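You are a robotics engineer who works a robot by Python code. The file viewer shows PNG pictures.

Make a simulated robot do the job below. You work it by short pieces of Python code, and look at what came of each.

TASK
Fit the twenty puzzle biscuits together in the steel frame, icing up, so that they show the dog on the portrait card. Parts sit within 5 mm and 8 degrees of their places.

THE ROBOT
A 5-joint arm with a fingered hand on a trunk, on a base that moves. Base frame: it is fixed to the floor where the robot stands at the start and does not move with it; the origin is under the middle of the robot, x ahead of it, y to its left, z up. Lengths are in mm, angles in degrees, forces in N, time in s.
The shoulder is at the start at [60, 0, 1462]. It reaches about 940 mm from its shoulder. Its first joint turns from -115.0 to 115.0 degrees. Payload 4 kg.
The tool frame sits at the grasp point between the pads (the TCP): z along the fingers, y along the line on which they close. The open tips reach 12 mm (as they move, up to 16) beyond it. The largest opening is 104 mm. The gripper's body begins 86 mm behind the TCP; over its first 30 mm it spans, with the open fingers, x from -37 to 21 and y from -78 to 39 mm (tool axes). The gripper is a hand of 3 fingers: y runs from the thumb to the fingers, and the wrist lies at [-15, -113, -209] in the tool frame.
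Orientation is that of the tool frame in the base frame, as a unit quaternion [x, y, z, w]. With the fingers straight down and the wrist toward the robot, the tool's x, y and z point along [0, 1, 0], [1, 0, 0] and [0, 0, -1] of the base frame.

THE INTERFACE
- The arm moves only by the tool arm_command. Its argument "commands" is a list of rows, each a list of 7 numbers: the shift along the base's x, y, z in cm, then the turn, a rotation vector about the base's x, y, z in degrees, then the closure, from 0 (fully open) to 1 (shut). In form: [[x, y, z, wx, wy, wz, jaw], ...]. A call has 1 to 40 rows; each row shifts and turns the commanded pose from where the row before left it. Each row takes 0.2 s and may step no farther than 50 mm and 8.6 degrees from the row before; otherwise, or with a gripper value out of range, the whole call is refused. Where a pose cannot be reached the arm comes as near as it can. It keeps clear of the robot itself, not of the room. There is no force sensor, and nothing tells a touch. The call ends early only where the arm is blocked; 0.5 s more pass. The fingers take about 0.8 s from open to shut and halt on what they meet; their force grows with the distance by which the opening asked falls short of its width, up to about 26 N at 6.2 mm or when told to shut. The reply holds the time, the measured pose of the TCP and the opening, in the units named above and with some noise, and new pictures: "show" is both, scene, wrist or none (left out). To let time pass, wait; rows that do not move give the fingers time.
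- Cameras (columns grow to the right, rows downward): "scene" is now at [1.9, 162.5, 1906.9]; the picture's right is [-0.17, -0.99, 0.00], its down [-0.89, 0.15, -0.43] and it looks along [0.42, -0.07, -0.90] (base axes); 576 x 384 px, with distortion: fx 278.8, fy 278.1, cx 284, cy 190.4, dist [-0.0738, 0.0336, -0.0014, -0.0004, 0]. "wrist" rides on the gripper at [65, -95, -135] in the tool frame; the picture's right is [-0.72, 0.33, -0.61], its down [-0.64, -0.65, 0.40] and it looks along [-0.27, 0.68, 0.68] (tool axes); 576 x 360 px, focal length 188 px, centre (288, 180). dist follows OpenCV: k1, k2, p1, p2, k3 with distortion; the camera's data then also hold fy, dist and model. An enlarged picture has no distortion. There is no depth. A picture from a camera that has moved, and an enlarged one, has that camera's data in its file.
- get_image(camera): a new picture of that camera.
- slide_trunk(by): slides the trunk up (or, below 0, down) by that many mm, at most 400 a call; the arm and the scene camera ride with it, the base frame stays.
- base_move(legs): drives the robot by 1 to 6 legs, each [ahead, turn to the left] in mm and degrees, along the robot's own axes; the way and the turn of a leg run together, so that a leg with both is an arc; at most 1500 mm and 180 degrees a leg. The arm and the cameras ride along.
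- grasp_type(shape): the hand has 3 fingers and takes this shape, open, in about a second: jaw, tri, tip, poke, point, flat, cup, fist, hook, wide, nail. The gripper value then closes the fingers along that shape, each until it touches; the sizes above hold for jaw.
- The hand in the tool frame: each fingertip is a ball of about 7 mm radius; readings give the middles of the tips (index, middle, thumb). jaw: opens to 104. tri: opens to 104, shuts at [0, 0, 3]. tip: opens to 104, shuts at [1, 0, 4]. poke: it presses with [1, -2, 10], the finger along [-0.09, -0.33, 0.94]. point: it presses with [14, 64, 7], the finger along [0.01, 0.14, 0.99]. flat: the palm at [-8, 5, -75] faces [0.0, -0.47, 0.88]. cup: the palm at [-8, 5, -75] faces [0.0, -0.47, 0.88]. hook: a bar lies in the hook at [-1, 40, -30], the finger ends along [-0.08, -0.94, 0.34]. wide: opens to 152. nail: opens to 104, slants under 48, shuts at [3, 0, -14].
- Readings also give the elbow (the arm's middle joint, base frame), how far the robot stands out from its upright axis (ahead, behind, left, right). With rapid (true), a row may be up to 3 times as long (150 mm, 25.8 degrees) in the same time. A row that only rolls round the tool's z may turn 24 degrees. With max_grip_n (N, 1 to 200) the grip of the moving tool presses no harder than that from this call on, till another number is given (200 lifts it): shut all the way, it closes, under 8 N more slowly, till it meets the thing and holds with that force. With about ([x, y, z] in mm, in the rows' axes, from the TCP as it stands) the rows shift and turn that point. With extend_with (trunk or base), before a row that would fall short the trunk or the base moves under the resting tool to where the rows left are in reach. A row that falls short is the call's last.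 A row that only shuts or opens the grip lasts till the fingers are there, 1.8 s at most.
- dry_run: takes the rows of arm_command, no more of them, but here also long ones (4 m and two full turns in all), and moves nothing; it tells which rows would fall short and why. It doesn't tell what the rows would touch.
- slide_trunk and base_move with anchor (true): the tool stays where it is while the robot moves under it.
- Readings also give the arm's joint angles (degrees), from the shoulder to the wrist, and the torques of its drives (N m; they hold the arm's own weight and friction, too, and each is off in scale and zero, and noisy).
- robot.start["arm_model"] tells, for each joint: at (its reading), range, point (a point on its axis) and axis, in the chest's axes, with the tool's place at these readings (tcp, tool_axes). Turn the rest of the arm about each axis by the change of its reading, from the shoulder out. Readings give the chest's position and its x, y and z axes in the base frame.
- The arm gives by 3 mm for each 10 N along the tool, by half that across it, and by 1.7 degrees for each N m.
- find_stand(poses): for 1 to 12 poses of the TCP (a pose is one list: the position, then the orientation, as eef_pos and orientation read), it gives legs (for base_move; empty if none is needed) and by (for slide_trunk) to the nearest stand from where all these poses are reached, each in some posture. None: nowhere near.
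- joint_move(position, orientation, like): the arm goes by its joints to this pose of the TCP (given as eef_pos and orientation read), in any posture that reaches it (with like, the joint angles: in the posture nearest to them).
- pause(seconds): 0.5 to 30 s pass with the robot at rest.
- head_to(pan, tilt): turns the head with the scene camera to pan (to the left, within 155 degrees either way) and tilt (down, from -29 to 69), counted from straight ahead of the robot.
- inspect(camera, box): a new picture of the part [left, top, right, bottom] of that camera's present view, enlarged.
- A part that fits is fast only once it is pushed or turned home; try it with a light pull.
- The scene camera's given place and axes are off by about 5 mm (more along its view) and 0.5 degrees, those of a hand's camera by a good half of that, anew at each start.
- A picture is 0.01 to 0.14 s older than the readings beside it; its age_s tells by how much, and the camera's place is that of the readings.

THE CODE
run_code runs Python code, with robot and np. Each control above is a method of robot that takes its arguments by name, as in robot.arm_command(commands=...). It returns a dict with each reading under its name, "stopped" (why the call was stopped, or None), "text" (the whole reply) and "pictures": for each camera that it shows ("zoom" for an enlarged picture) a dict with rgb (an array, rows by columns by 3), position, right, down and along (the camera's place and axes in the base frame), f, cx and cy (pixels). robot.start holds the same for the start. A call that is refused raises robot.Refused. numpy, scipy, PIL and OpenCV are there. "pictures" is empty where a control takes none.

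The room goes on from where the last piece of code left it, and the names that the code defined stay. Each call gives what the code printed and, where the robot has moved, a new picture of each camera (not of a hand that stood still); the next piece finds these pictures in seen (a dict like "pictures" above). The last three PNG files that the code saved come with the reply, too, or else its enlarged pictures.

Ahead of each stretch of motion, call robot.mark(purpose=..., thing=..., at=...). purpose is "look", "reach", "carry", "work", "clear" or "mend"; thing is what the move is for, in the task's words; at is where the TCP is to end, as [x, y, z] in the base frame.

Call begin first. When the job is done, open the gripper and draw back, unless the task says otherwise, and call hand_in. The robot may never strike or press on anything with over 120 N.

Request:
begin()

```text
The code runs in /workdir/runs/start0.
time: 0.0
eef_pos: [282.0, 181.5, 1021.1]
orientation: [0.454, 0.858, 0.221, 0.094]
finger_gap: 103.5
shape: jaw
fingertips: [[6.0, 57.8, 3.6], [-11.6, 58.5, 4.7], [0.4, -58.6, 2.7]]
joint angles: [-36.0, 92.9, 0.0, 137.4, 0.0, -115.2, 2.5]
joint torques: [-0.41, -12.24, -0.2, 4.27, 0.01, -0.95, 0.01]
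elbow: [331.4, 197.7, 1407.4]
trunk travel left (down, up): [-975.0, 15.0]
robot x, y, heading: [-2.8, -1.1, -0.1]
stands out: [417.0, 286.0, 326.0, 326.0]
chest position: [0.1, -0.3, 1463.1]
chest axes: [[1.0, 0.0, 0.0], [0.0, 1.0, -0.0002], [0.0, 0.0002, 1.0]]
head pan, tilt: [-9.8, 64.6]
at 0 s; pictures: scene, wrist
```

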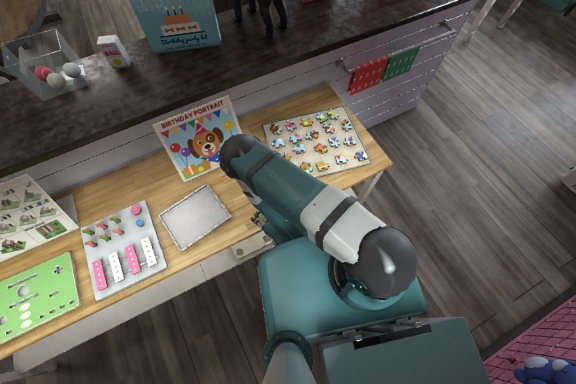

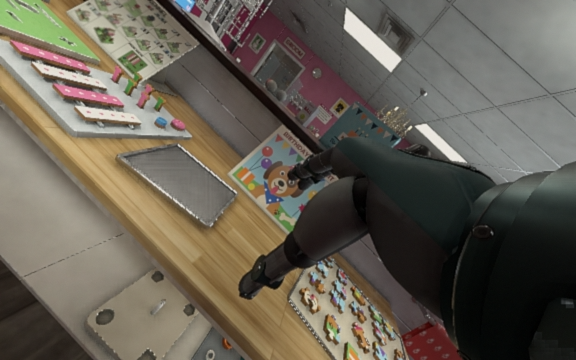

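```python
import json
print({k:v for k,v in robot.start.items() if k not in ('pictures',)})
for k,p in robot.start['pictures'].items():
    print(k,{a:b for a,b in p.items() if a!='rgb'})
r=robot.inspect(camera='scene',box=[255,95,380,185])
print(r['text'])
r=robot.inspect(camera='scene',box=[145,90,255,190])
r=robot.inspect(camera='scene',box=[145,170,255,260])
```

```text
{'stopped': None, 'text': 'time: 0.0\neef_pos: [282.0, 181.5, 1021.1]\norientation: [0.454, 0.858, 0.221, 0.094]\nfinger_gap: 103.5\nshape: jaw\nfingertips: [[6.0, 57.8, 3.6], [-11.6, 58.5, 4.7], [0.4, -58.6, 2.7]]\njoint angles: [-36.0, 92.9, 0.0, 137.4, 0.0, -115.2, 2.5]\njoint torques: [-0.41, -12.24, -0.2, 4.27, 0.01, -0.95, 0.01]\nelbow: [331.4, 197.7, 1407.4]\ntrunk travel left (down, up): [-975.0, 15.0]\nrobot x, y, heading: [-2.8, -1.1, -0.1]\nstands out: [417.0, 286.0, 326.0, 326.0]\nchest position: [0.1, -0.3, 1463.1]\nchest axes: [[1.0, 0.0, 0.0], [0.0, 1.0, -0.0002], [0.0, 0.0002, 1.0]]\nhead pan, tilt: [-9.8, 64.6]', 'time': 0.0, 'eef_pos': [282.0, 181.5, 1021.1], 'orientation': [0.454, 0.858, 0.221, 0.094], 'finger_gap': 103.5, 'shape': 'jaw', 'fingertips': [[6.0, 57.8, 3.6], [-11.6, 58.5, 4.7], [0.4, -58.6, 2.7]], 'joint angles': [-36.0, 92.9, 0.0, 137.4, 0.0, -115.2, 2.5], 'joint torques': [-0.41, -12.24, -0.2, 4.27, 0.01, -0.95, 0.01], 'elbow': [331.4, 197.7, 1407.4], 'trunk travel left (down, up)': [-975.0, 15.0], 'robot x, y, heading': [-2.8, -1.1, -0.1], 'stands out': [417.0, 286.0, 326.0, 326.0], 'chest position': [0.1, -0.3, 1463.1], 'chest axes': [[1.0, 0.0, 0.0], [0.0, 1.0, -0.0002], [0.0, 0.0002, 1.0]], 'head pan, tilt': [-9.8, 64.6], 'arm_model': {'at': [-36.0, 92.94, 0.0, 137.43, 0.0, -115.17, 2.55], 'range': [[-112.0, 112.0], [-18.0, 155.0], [0.0, 0.0], [2.0, 147.0], [0.0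, 0.0], [-115.0, 115.0], [-172.0, 172.0]], 'point': [[60.0, -0.2, -99.9], [60.0, -0.2, 0.1], [142.2, 59.5, -5.1], [332.6, 197.9, -54.6], [281.2, 160.5, -155.8], [130.9, 51.4, -309.6], [182.2, 88.6, -339.4]], 'axis': [[0.0, 0.0002, -1.0], [-0.5877, 0.8091, 0.0001], [0.0, 0.0, 0.0], [-0.5877, 0.8091, 0.0001], [0.0, 0.0, 0.0], [-0.5877, 0.8091, 0.0001], [0.732, 0.5318, -0.4258]], 'slides': [False, False, False, False, False, False, False], 'tcp': [281.5, 181.4, -441.1], 'tool_axes': [[-0.5718, 0.8194, 0.0404], [0.7363, 0.4909, 0.4657], [0.3618, 0.296, -0.884]]}}
scene {'position': array([1.9000e+00, 1.6250e+02, 1.9069e+03]), 'right': array([-1.696e-01, -9.855e-01,  2.000e-04]), 'down': array([-0.8902,  0.1531, -0.429 ]), 'along': array([ 0.4228, -0.0729, -0.9033]), 'f': 278.8, 'cx': 284.0, 'cy': 190.4, 'fy': 278.1, 'dist': array([-0.0738,  0.0336, -0.0014, -0.0004,  0.    ]), 'model': 'radial', 'age_s': 0.039}
wrist {'position': array([ 125.8,  146.1, 1098.2]), 'right': array([ 0.4307, -0.6094,  0.6657]), 'down': array([ 0.0328, -0.7265, -0.6863]), 'along': array([ 0.902 ,  0.3173, -0.2929]), 'f': 187.9, 'cx': 288.0, 'cy': 180.0, 'age_s': 0.044}
4.19 times; it has an f, cx and cy of its own
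at 0 s; pictures: 002_zoom.png, 003_zoom.png, 004_zoom.png
```

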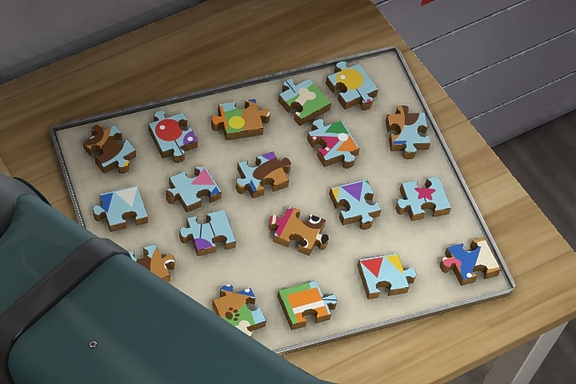

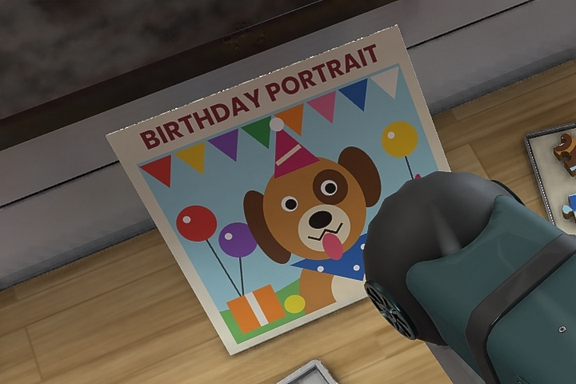

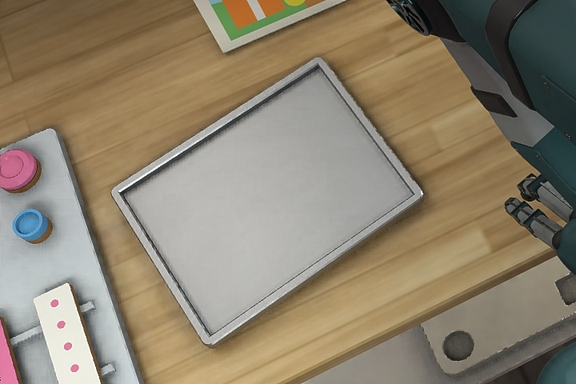

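```python
import cv2, os
from PIL import Image
from scipy.spatial.transform import Rotation as Rot
print(os.getcwd(), os.listdir('.'))
def ray(p,u,v):
    if p.get('dist') is not None and np.any(np.array(p['dist'])!=0):
        K=np.array([[p['f'],0,p['cx']],[0,p.get('fy',p['f']),p['cy']],[0,0,1]])
        x,y=cv2.undistortPoints(np.array([[[u,v]]],float),K,np.array(p['dist'],float))[0,0]
    else:
        x=(u-p['cx'])/p['f']; y=(v-p['cy'])/p.get('fy',p['f'])
    d=np.array(p['along'])+x*np.array(p['right'])+y*np.array(p['down'])
    return np.array(p['position'],float),d/np.linalg.norm(d)
def onz(p,u,v,z):
    o,d=ray(p,u,v); return o+d*(z-o[2])/d[2]
def tri(rays):
    A=np.zeros((3,3));b=np.zeros(3)
    for o,d in rays:
        M=np.eye(3)-np.outer(d,d);A+=M;b+=M@o
    x=np.linalg.solve(A,b)
    return x,[np.linalg.norm((np.eye(3)-np.outer(d,d))@(x-o)) for o,d in rays]
def proj(p,X):
    X=np.atleast_2d(X)-np.array(p['position'])
    z=X@p['along'];x=X@p['right']/z;y=X@p['down']/z
    if p.get('dist') is not None:
        k1,k2,p1,p2,k3=p['dist'];r2=x*x+y*y;s=1+k1*r2+k2*r2*r2+k3*r2**3
        x,y=x*s+2*p1*x*y+p2*(r2+2*x*x),y*s+p1*(r2+2*y*y)+2*p2*x*y
    return np.stack([p['cx']+p['f']*x,p['cy']+p.get('fy',p['f'])*y],1)
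def zoom(cam,box):
    r=robot.inspect(camera=cam,box=[int(b) for b in box]); return r['pictures']['zoom']
zs=zoom('scene',[145,170,255,260])
zw=zoom('wrist',[105,130,249,230])
for z in (zs,zw): print({a:b for a,b in z.items() if a!='rgb'},z['rgb'].shape)
```

```text
/workdir/runs/start0 ['now.json', '.link', '.new', '.mark', '.shown', 'printed.txt', 'pics']
{'position': array([1.9000e+00, 1.6250e+02, 1.9069e+03]), 'right': array([-1.696e-01, -9.855e-01,  2.000e-04]), 'down': array([-0.8902,  0.1531, -0.429 ]), 'along': array([ 0.4228, -0.0729, -0.9033]), 'f': 1163.5, 'cx': 644.4, 'cy': 86.1, 'age_s': 0.039} (384, 576, 3)
{'position': array([ 125.8,  146.1, 1098.2]), 'right': array([ 0.4307, -0.6094,  0.6657]), 'down': array([ 0.0328, -0.7265, -0.6863]), 'along': array([ 0.902 ,  0.3173, -0.2929]), 'f': 676.5, 'cx': 687.6, 'cy': 180.0, 'age_s': 0.044} (360, 576, 3)
at 0 s; pictures: 005_zoom.png, 006_zoom.png
```

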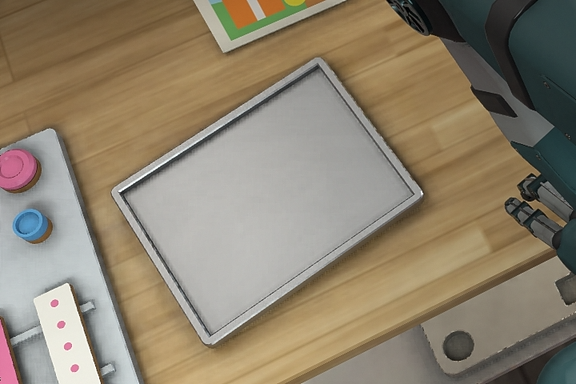

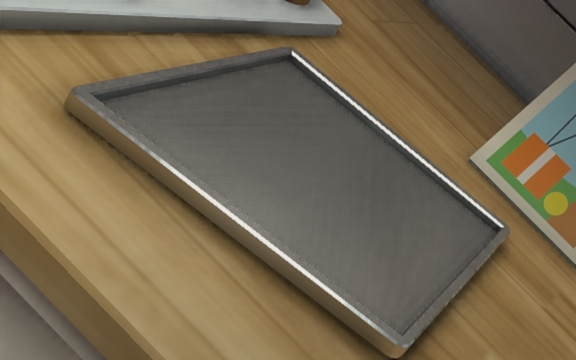

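```python
S=[(111,190),(319,57),(424,195),(210,347)]
W=[(290,47),(510,230),(405,349),(72,88)]
P=[]
for s,w in zip(S,W):
    x,e=tri([ray(zs,*s),ray(zw,*w)]);P.append(x);print(x.round(1),np.round(e,1))
P=np.array(P)
print([np.linalg.norm(P[i]-P[(i+1)%4]).round(1) for i in range(4)])
print(tri([ray(zs,224,53),ray(zw,470,159)]))
zt=P[:,2].mean()-10
sc=robot.start['pictures']['scene']
for n,(u,v) in dict(trayFL=(262,123),trayFR=(343,106),trayNR=(370,161),edgeL=(0,350),edgeM=(230,240),edgeR=(392,166),cornerfar=(325,84),backL=(70,190)).items():
    print(n,onz(sc,u,v,zt).round(0))
print(robot.start['arm_model'])
```

```text
[510.9 636.8 768.9] [0.1 0.1]
[630.6 416.3 767.5] [0. 0.]
[448.9 317.7 770.4] [1. 1.]
[327.1 534.9 775.8] [1.1 1.1]
[np.float64(250.9), np.float64(206.7), np.float64(249.1), np.float64(210.3)]
(array([658.82883389, 521.43084392, 758.33882245]), [np.float64(0.5788928207812294), np.float64(0.5788928207812294)])
trayFL [938. 116. 761.]
trayFR [ 980. -328.  761.]
trayNR [ 623. -366.  761.]
edgeL [  71. 1210.  761.]
edgeM [348. 334. 761.]
edgeR [ 578. -464.  761.]
cornerfar [1155. -271.  761.]
backL [ 710. 1062.  761.]
{'at': [-36.0, 92.94, 0.0, 137.43, 0.0, -115.17, 2.55], 'range': [[-112.0, 112.0], [-18.0, 155.0], [0.0, 0.0], [2.0, 147.0], [0.0, 0.0], [-115.0, 115.0], [-172.0, 172.0]], 'point': [[60.0, -0.2, -99.9], [60.0, -0.2, 0.1], [142.2, 59.5, -5.1], [332.6, 197.9, -54.6], [281.2, 160.5, -155.8], [130.9, 51.4, -309.6], [182.2, 88.6, -339.4]], 'axis': [[0.0, 0.0002, -1.0], [-0.5877, 0.8091, 0.0001], [0.0, 0.0, 0.0], [-0.5877, 0.8091, 0.0001], [0.0, 0.0, 0.0], [-0.5877, 0.8091, 0.0001], [0.732, 0.5318, -0.4258]], 'slides': [False, False, False, False, False, False, False], 'tcp': [281.5, 181.4, -441.1], 'tool_axes': [[-0.5718, 0.8194, 0.0404], [0.7363, 0.4909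, 0.4657], [0.3618, 0.296, -0.884]]}
at 0 s; pictures: none, as the robot has not moved
```

```python
def save(name,img,scale=1):
    im=Image.fromarray(np.ascontiguousarray(img).astype(np.uint8))
    if scale!=1: im=im.resize((int(im.width*scale),int(im.height*scale)),Image.LANCZOS)
    im.save(name)
a=zoom('scene',[290,105,362,153]); print(a['f'])
b=zoom('scene',[295,135,367,183])
c=zoom('wrist',[285,270,381,330]); print(c['f'])
save('a.png',a['rgb'],2);save('b.png',b['rgb'],2);save('c.png',c['rgb'],2)
```

```text
2185.7
1127.6
at 0 s; pictures: a.png, b.png, c.png
```

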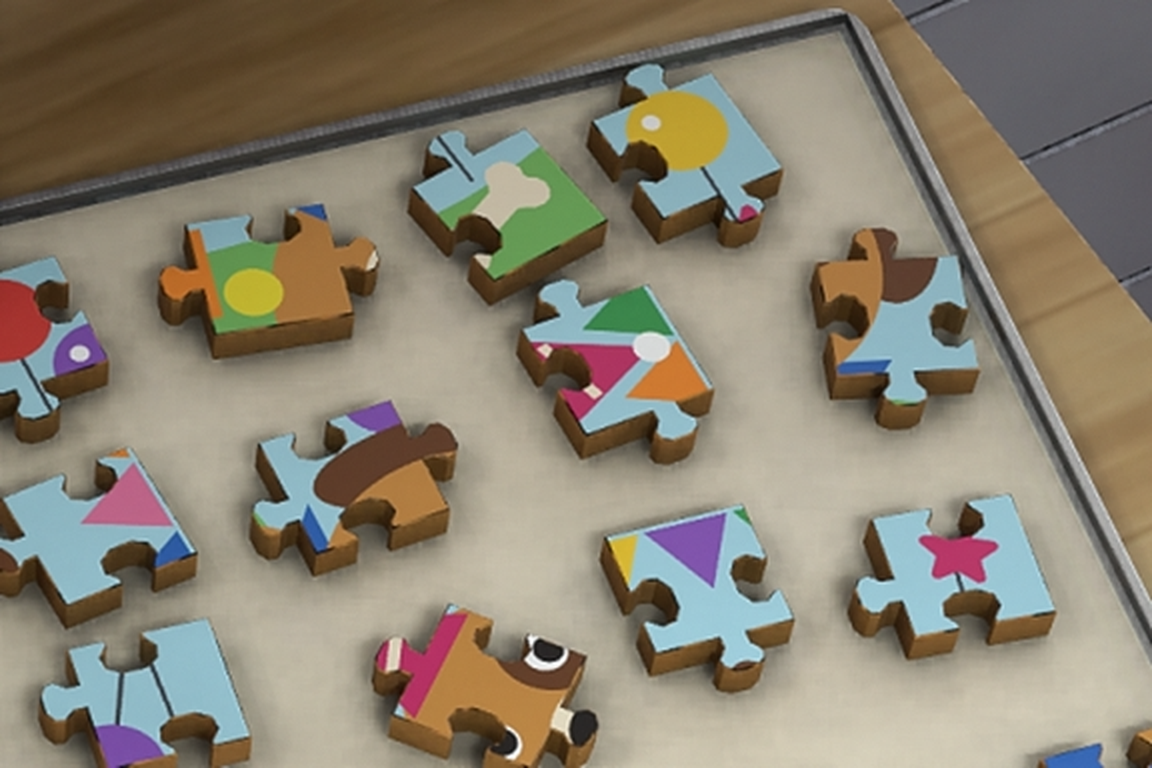

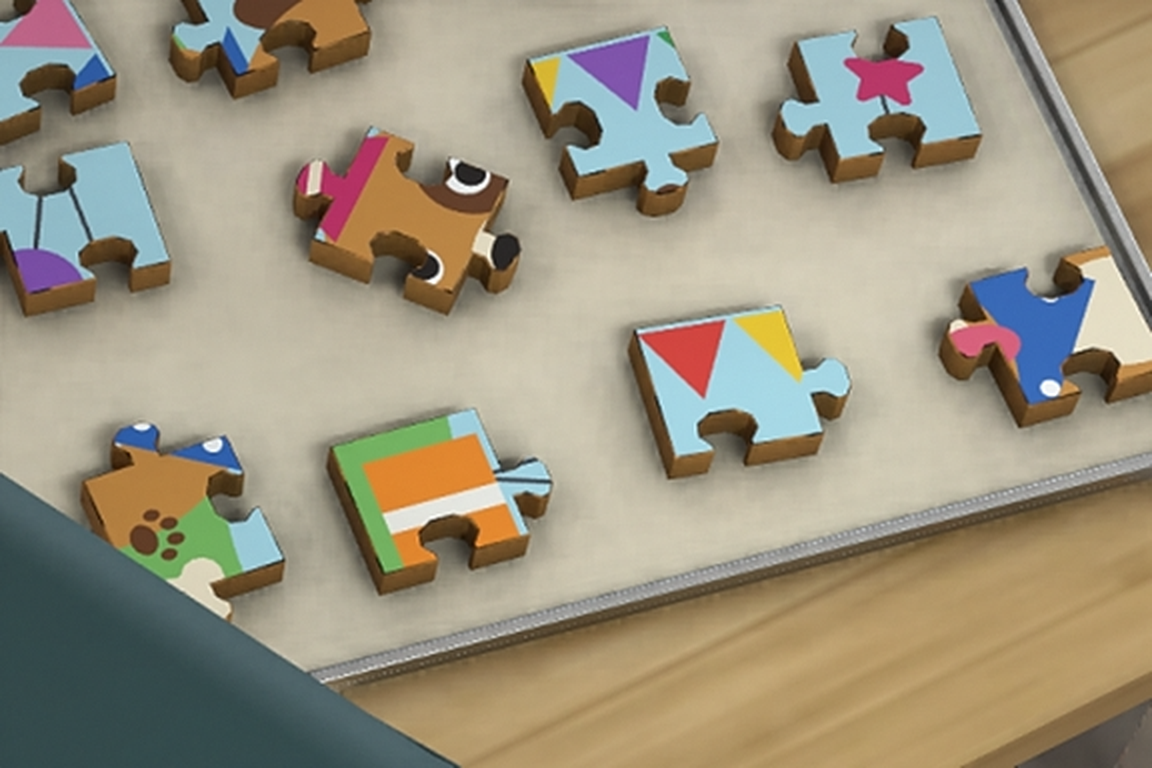

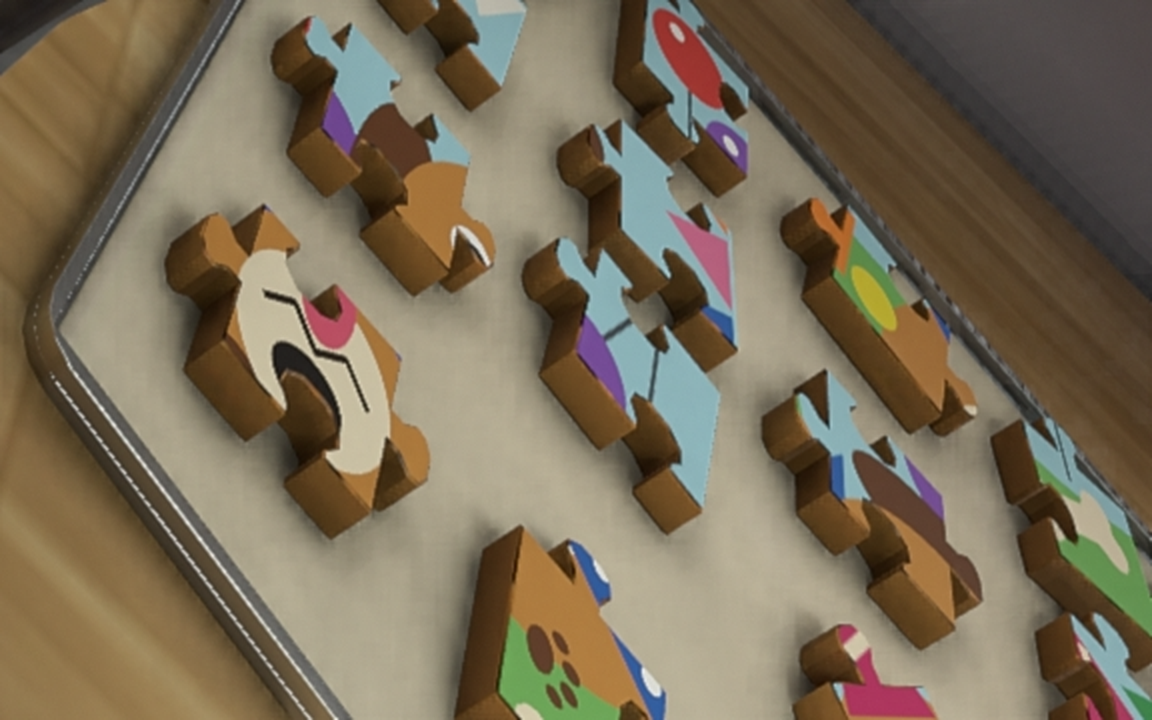

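```python
def mosaic(cam,box,nx,ny,scale):
    # returns a virtual undistorted picture assembled from zooms
    l,t,r,b=box; zs_=[]
    for j in range(ny):
        for i in range(nx):
            w=(r-l)/nx;h=(b-t)/ny
            zs_.append(zoom(cam,[max(0,l+i*w-3),max(0,t+j*h-3),min(576,l+(i+1)*w+3),min(384 if cam=='scene' else 360,t+(j+1)*h+3)]))
    return zs_
def compose(zs_,f):
    xs=[];ys=[]
    for z in zs_:
        H,W=z['rgb'].shape[:2]
        xs+=[(0-z['cx'])/z['f'],(W-z['cx'])/z['f']];ys+=[(0-z['cy'])/z['f'],(H-z['cy'])/z['f']]
    x0,x1,y0,y1=min(xs),max(xs),min(ys),max(ys)
    W=int((x1-x0)*f);H=int((y1-y0)*f);cx=-x0*f;cy=-y0*f
    out=np.zeros((H,W,3),np.uint8)
    for z in zs_:
        s=f/z['f'];M=np.array([[s,0,cx-s*z['cx']],[0,s,cy-s*z['cy']]])
        im=cv2.warpAffine(z['rgb'],M,(W,H),flags=cv2.INTER_CUBIC)
        m=cv2.warpAffine(np.ones(z['rgb'].shape[:2],np.uint8)*255,M,(W,H))
        m=cv2.erode(m,np.ones((3,3)))>254
        out[m]=im[m]
    p={k:zs_[0][k] for k in ('position','right','down','along')};p.update(rgb=out,f=f,cx=cx,cy=cy)
    return p
full=compose(mosaic('scene',[0,0,576,384],3,3,1),650)
save('a.png',full['rgb'])
fw=compose(mosaic('wrist',[0,0,576,360],3,3,1),450)
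save('b.png',fw['rgb'])
```

```text
at 0 s; pictures: a.png, b.png
```

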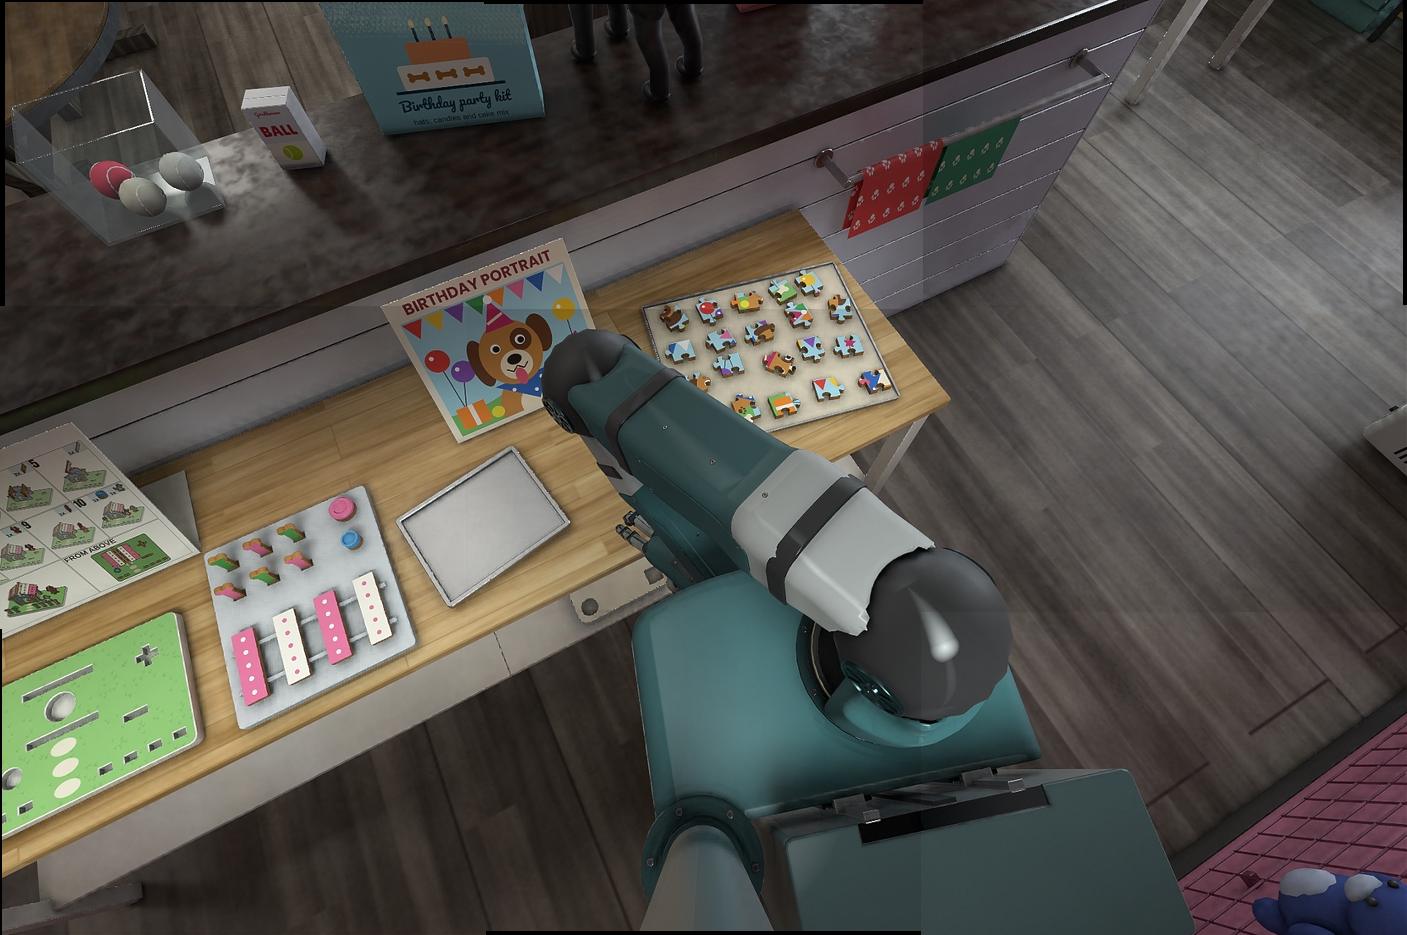

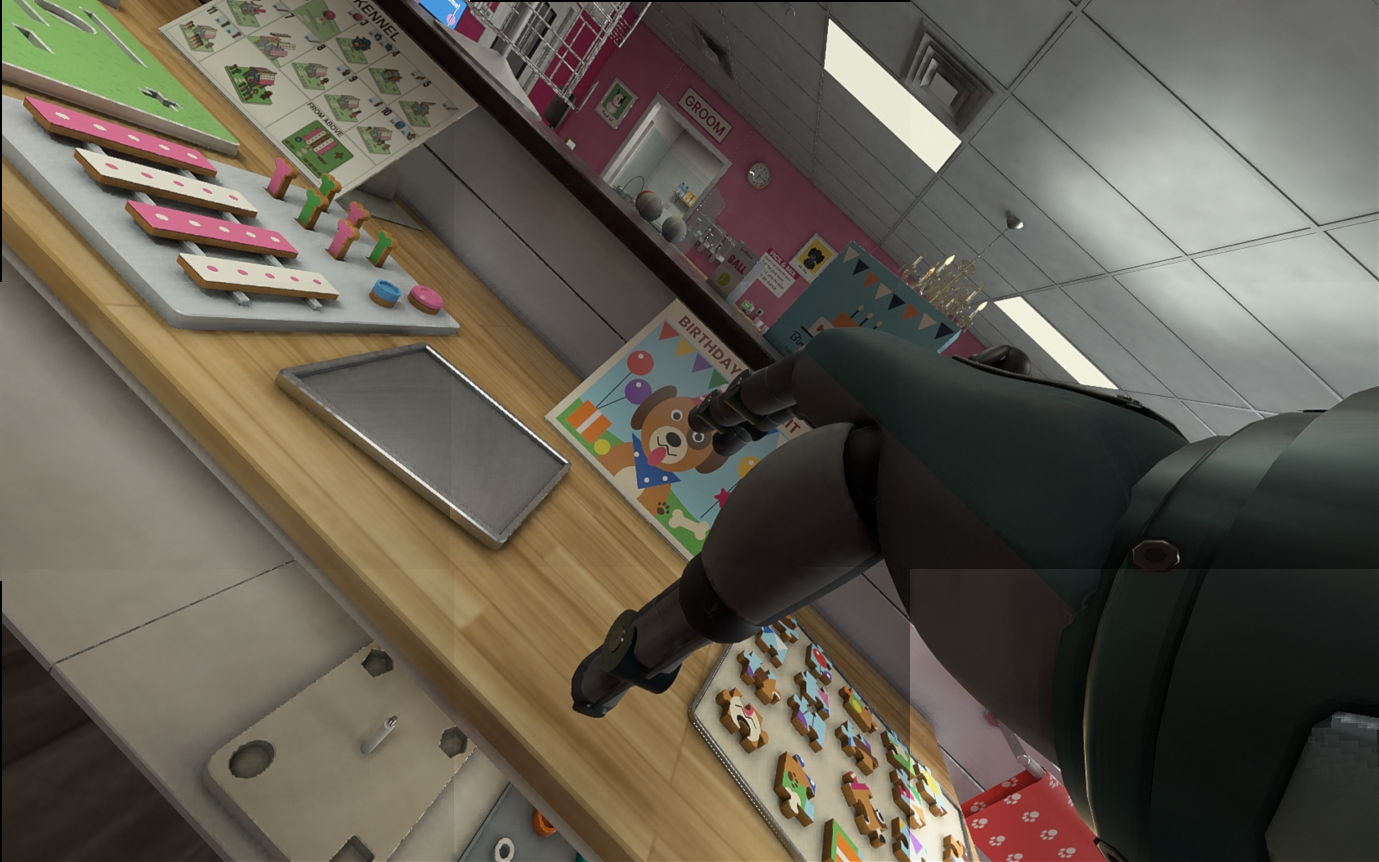

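```python
def rect(p,origin,ex,ey,w,h,s):
    # picture of plane: pixel (i,j) -> origin + ex*i/s + ey*j/s
    I,J=np.meshgrid(np.arange(int(w*s)),np.arange(int(h*s)))
    X=np.array(origin)[None]+np.outer(I.ravel()/s,ex)+np.outer(J.ravel()/s,ey)
    uv=proj(p,X).astype(np.float32)
    return cv2.remap(p['rgb'],uv[:,0].reshape(I.shape),uv[:,1].reshape(I.shape),cv2.INTER_CUBIC)
tr0=compose(mosaic('scene',[258,100,376,182],2,2,1),2000)
trw0=compose(mosaic('wrist',[280,250,410,360],2,2,1),1200)
im=rect(tr0,[1000,140,780],[0,-1,0],[-1,0,0],520,460,2.4)
save('a.png',im)
im=rect(trw0,[1000,140,780],[0,-1,0],[-1,0,0],520,460,2.4)
save('b.png',im)
cw=compose(mosaic('wrist',[222,118,345,240],2,2,1),1200)
save('c.png',cw['rgb'])
```

```text
at 0 s; pictures: a.png, b.png, c.png
```

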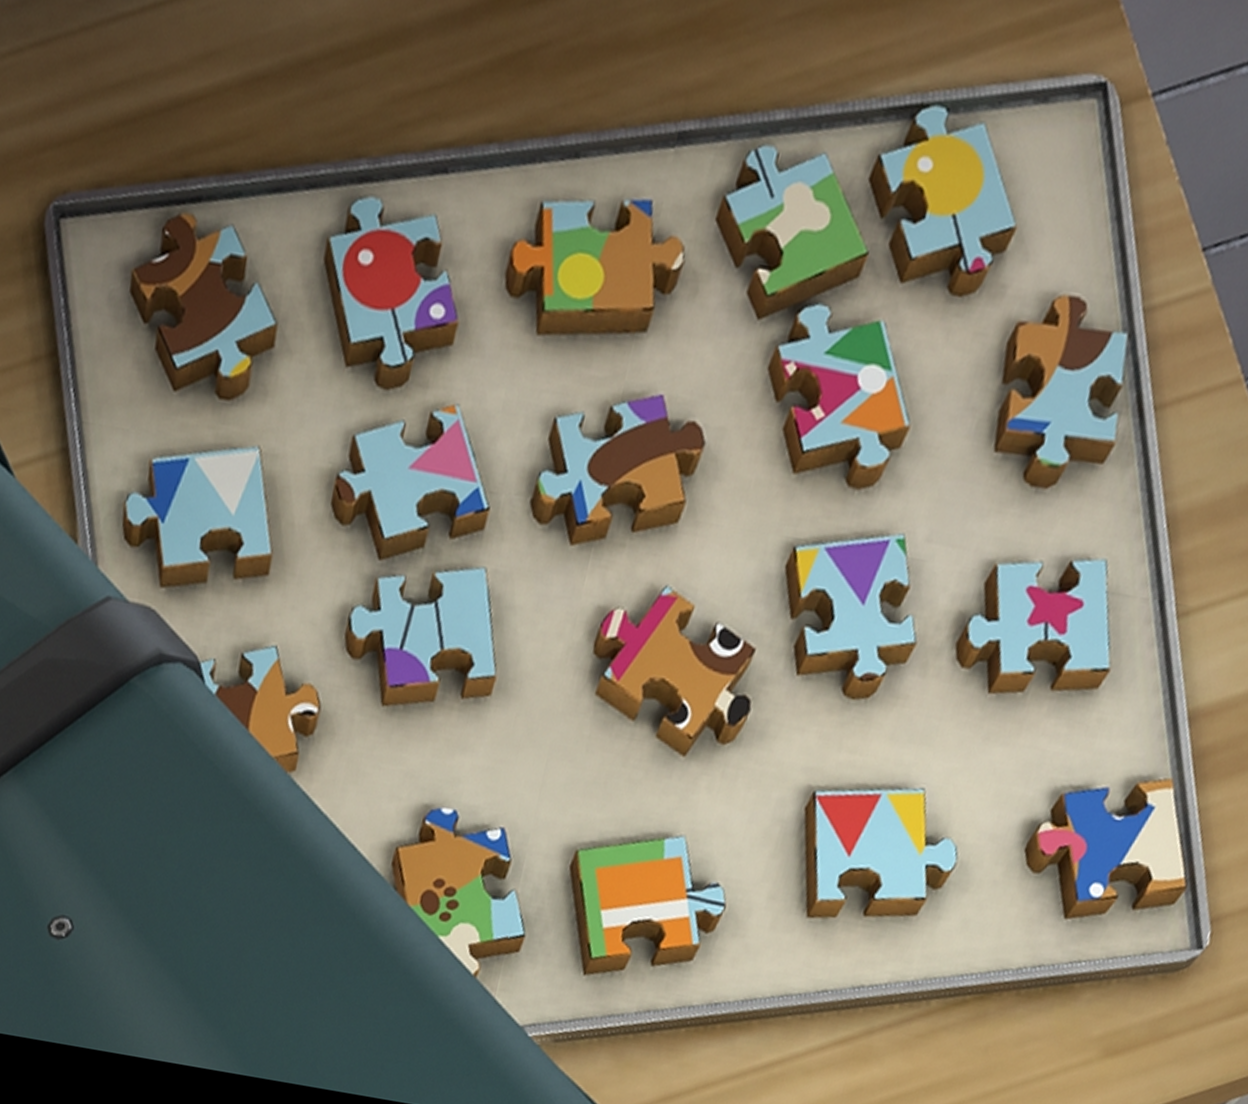

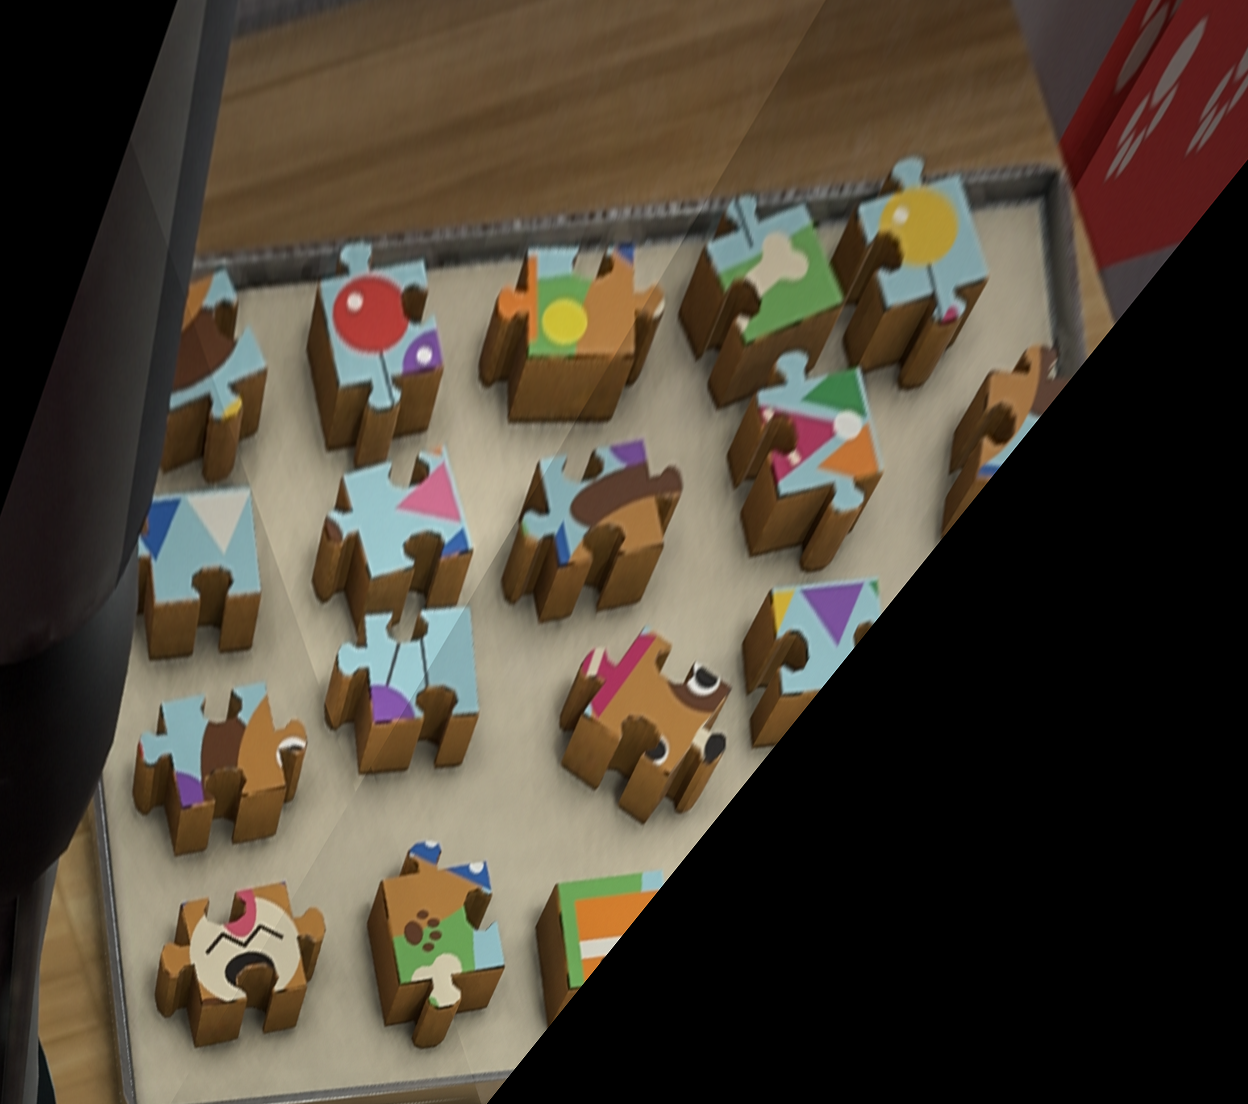

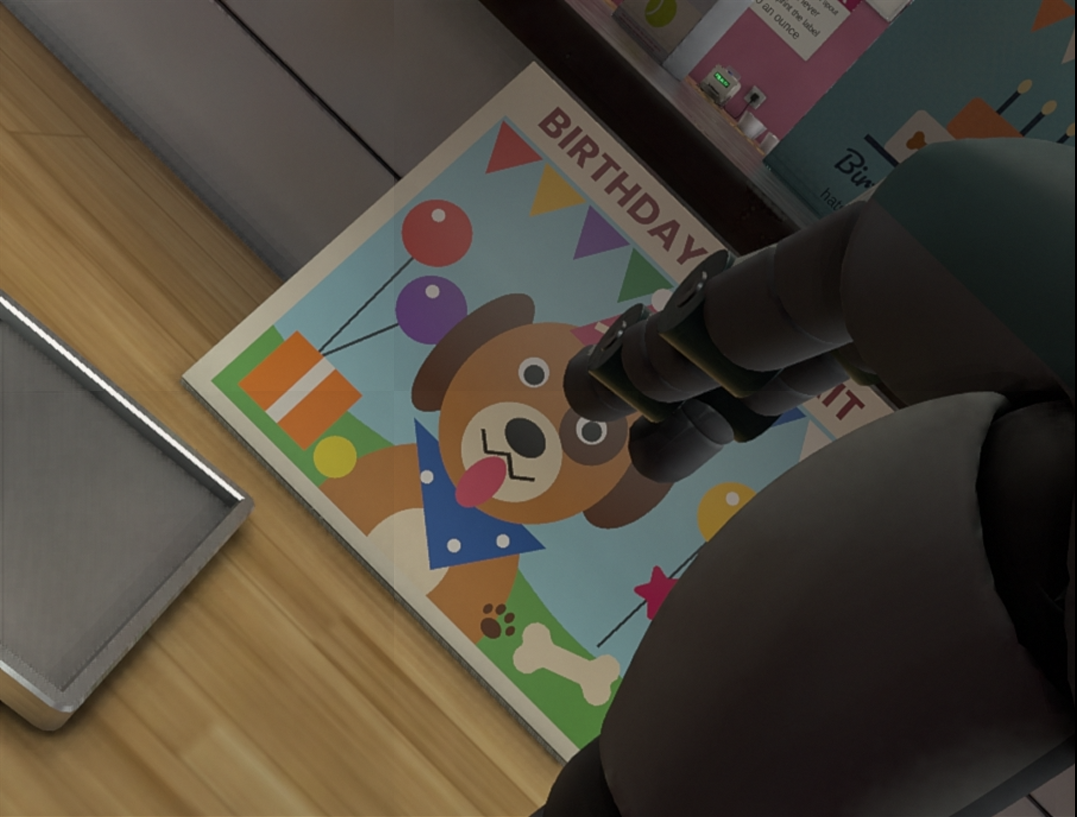

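```python
lib=r'''
import numpy as np
from scipy.spatial.transform import Rotation as Rot
from scipy.optimize import brentq, least_squares
D=np.pi/180
def Rz(a): return Rot.from_rotvec([0,0,a*D]).as_matrix()
def Ry(a): return Rot.from_rotvec([0,a*D,0]).as_matrix()
def Rx(a): return Rot.from_rotvec([a*D,0,0]).as_matrix()
def wrap(a): return (a+180)%360-180
R_DOWN=np.array([[0,1,0],[1,0,0],[0,0,-1]],float).T
def toolR(yaw,phi=0,psi=0):
    # closing line (tool y) at heading yaw, tilted by phi about it
    return Rz(yaw)@R_DOWN@Rx(psi)@Ry(phi)
'''
exec(lib)
am=robot.start['arm_model']
pts=np.array(am['point']);axs=np.array(am['axis']);q0=np.array(am['at']);tcp0=np.array(am['tcp'])
R0=np.array(am['tool_axes']).T
U,_,Vt=np.linalg.svd(R0);R0=U@Vt
A_T=R0.T@axs[6];A_T/=np.linalg.norm(A_T);W_T=R0.T@(pts[5]-tcp0)
print('roll axis',A_T,'wrist',W_T)
L1=np.linalg.norm(pts[3]-pts[1]);L2=np.linalg.norm(pts[5]-pts[3]);print(L1,L2)
def fk(q):
    R=np.eye(3);t=np.zeros(3)
    for i in (0,1,3,5,6):
        a=axs[i]/np.linalg.norm(axs[i]);Ri=Rot.from_rotvec(a*(q[i]-q0[i])*D).as_matrix()
        t=t+R@(pts[i]-Ri@pts[i]);R=R@Ri
    return t+R@tcp0,R@R0
for q in ([0,0,0,0,0,0,0],[0,90,0,0,0,0,0],[0,90,0,0,0,37,0],[0,90,0,0,0,37,90]):
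    p,R=fk(np.array(q,float));print(q,p.round(1),R.T.round(2).tolist(),(p+R@W_T).round(1))
def cur(r):
    return np.array(r['eef_pos'],float),Rot.from_quat(r['orientation']).as_matrix()
def rows_to(p0,R0_,poses,jaw=0):
    rows=[]
    for p,R in poses:
        rows.append([*((p-p0)/10),*(Rot.from_matrix(R@R0_.T).as_rotvec()/D),jaw]);p0,R0_=p,R
    return [[float(x) for x in r] for r in rows]
p_,R_=cur(robot.start)
for sgn in (1,-1):
    poses=[]
    for j1 in (0,40,70,80,90,100,105,110):
        p,R=fk(np.array([sgn*j1,50,0,100,0,-7,0],float));poses.append((p+np.array([0,0,1463]),R))
    r=robot.dry_run(commands=rows_to(p_,R_,poses));print(sgn,r['text'])
```

```text
roll axis [3.88804891e-06 6.01747491e-01 7.98686394e-01] wrist [ -15.09901019 -113.46189769 -209.21526633]
341.3890156405153 356.6092259042102
[0, 0, 0, 0, 0, 0, 0] [ 95.4  14.8 929.5] [[0.0, 1.0, 0.0], [-0.8, 0.0, 0.6], [0.6, -0.0, 0.8]] [ 6.000e+01 -2.000e-01  6.941e+02]
[0, 90, 0, 0, 0, 0, 0] [989.4  14.8 -35.2] [[0.0, 1.0, 0.0], [0.6, -0.0, 0.8], [0.8, 0.0, -0.6]] [ 7.54e+02 -2.00e-01  1.00e-01]
[0, 90, 0, 0, 0, 37, 0] [ 920.7   14.9 -169.8] [[0.0, 1.0, 0.0], [0.96, -0.0, 0.28], [0.28, 0.0, -0.96]] [ 7.54e+02 -2.00e-01  1.00e-01]
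[0, 90, 0, 0, 0, 37, 90] [ 951.1   35.  -129.5] [[0.6, -0.0, 0.8], [0.48, -0.8, -0.36], [0.64, 0.6, -0.48]] [ 7.54e+02 -3.00e-01  1.00e-01]
1 would fall short: row 1, 2, 3, 4, 5, 6, 7, 8 (row 1: joint 4 at its end (1 is at the shoulder); short by 436.0 mm and 43.0 degrees; another posture of the arm reaches the last pose; with extend_with the robot looks for a place from which the rows are in reach)
fingertips at the last pose, as now bent (base frame): [[-148.0, -632.0, 1152.0], [-164.0, -627.0, 1151.0], [-114.0, -520.0, 1153.0]]
-1 would fall short: row 1, 2 (row 1: joint 4 at its end (1 is at the shoulder); short by 436.0 mm and 43.0 degrees; another posture of the arm reaches the last pose; with extend_with the robot looks for a place from which the rows are in reach)
fingertips at the last pose, as now bent (base frame): [[-188.0, 618.0, 1152.0], [-172.0, 625.0, 1151.0], [-142.0, 510.0, 1153.0]]
at 0 s; pictures: scene, wrist
```

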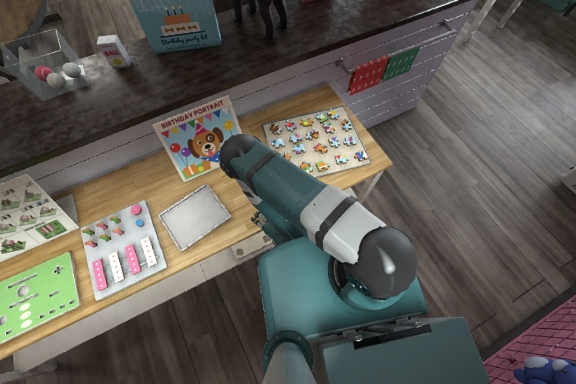

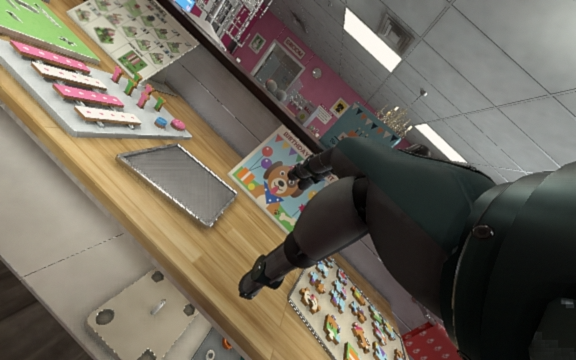

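```python
CH0=np.array([0.1,-0.3,1463.1])
def jpath(qs,n):
    out=[]
    for a,b,k in zip(qs[:-1],qs[1:],n):
        for s in np.linspace(0,1,k+1)[1:]: out.append(np.array(a,float)*(1-s)+np.array(b,float)*s)
    return out
for sgn in (1,-1):
    qs=jpath([q0,[0,50,0,100,0,-7,0],[sgn*111,50,0,100,0,-7,0]],[20,18])
    poses=[(fk(q)[0]+CH0,fk(q)[1]) for q in qs]
    r=robot.dry_run(commands=rows_to(p_,R_,poses));print(sgn,r['text'])
print(r.keys())
p,R=fk(q0);print(p+CH0,p_,Rot.from_matrix(R@R_.T).as_rotvec()/D)
```

```text
1 every row is in reach
fingertips at the last pose, as now bent (base frame): [[-160.0, -629.0, 1152.0], [-176.0, -624.0, 1151.0], [-123.0, -517.0, 1153.0]]
-1 every row is in reach
fingertips at the last pose, as now bent (base frame): [[-199.0, 613.0, 1152.0], [-183.0, 620.0, 1151.0], [-151.0, 506.0, 1153.0]]
dict_keys(['stopped', 'text', 'every row is in reach', 'fingertips at the last pose, as now bent (base frame)', 'pictures'])
[ 281.6  181.1 1022. ] [ 282.   181.5 1021.1] [ 0.08863034 -0.02662414  0.11943516]
at 0 s; pictures: scene, wrist
```

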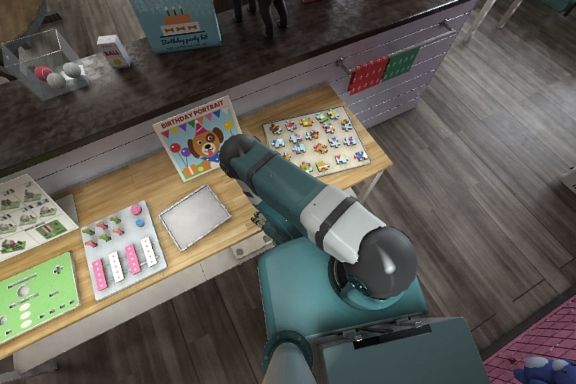

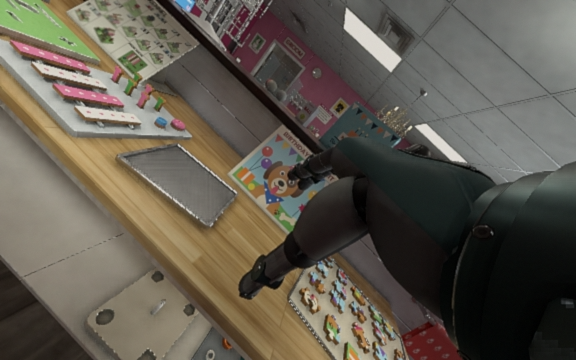

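```python
print('carriage',[onz(full,*uv,1363).round(0) for uv in [(640,615),(745,572),(1010,660),(1040,757),(650,810),(700,850)]])
print('column',[[onz(full,*uv,z).round(0) for uv in [(775,825),(1130,770),(1195,930)]] for z in (1400,1500)])
print('cage',[onz(full,*uv,0).round(0) for uv in [(1170,860),(1400,700)]], 'white thing',onz(full,1368,437,0).round(0))
print('counter foot',[onz(full,*uv,0).round(0) for uv in [(900,312),(1005,265)]])
# shelf plate corner in both cameras
print('shelf plate hole',tri([ray(full,590,606),ray(fw,252,759)]))
print('shelf seam',tri([ray(full,510,675),ray(fw,52,668)]))
print('card TL',tri([ray(full,381,306),ray(fw,680,299)]),'BL',tri([ray(full,459,443),ray(fw,545,416)]))
for n,uv in dict(e1=(0,862),e2=(300,718),e3=(600,566),e4=(950,400),far=(800,208)).items(): print(n,onz(full,*uv,760).round(0))
a=zoom('scene',[330,140,420,230]);b=zoom('scene',[0,290,120,384])
save('a.png',a['rgb']);save('b.png',b['rgb'])
```

```text
carriage [array([ 125.,  187., 1363.]), array([ 146.,   93., 1363.]), array([  38., -104., 1363.]), array([ -34.,  -99., 1363.]), array([ -19.,  199., 1363.]), array([ -50.,  167., 1363.])]
column [[array([ -41.,  113., 1400.]), array([ -50., -141., 1400.]), array([-144., -140., 1400.])], [array([ -32.,  123., 1500.]), array([ -40.,  -81., 1500.]), array([-115.,  -80., 1500.])]]
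cage [array([-402., -985.,    0.]), array([ -156., -1794.,     0.])] white thing [  606. -2206.     0.]
counter foot [array([1363., -836.,    0.]), array([ 1509., -1296.,     0.])]
shelf plate hole (array([402.21129557, 351.4135183 , 317.31220245]), [np.float64(1.852947189878304), np.float64(1.8529471898784136)])
shelf seam (array([286.36881024, 566.17683243, 257.51440882]), [np.float64(1.9493841353976116), np.float64(1.949384135397661)])
card TL (array([ 801.81446156,  565.38756071, 1016.69578121]), [np.float64(2.706938542948928), np.float64(2.706938542948863)]) BL (array([657.67831687, 520.72733639, 760.64681452]), [np.float64(0.29789827001621544), np.float64(0.29789827001634583)])
e1 [  57. 1216.  760.]
e2 [189. 787. 760.]
e3 [361. 273. 760.]
e4 [ 588. -471.  760.]
far [1160. -296.  760.]
at 0 s; pictures: a.png, b.png
```

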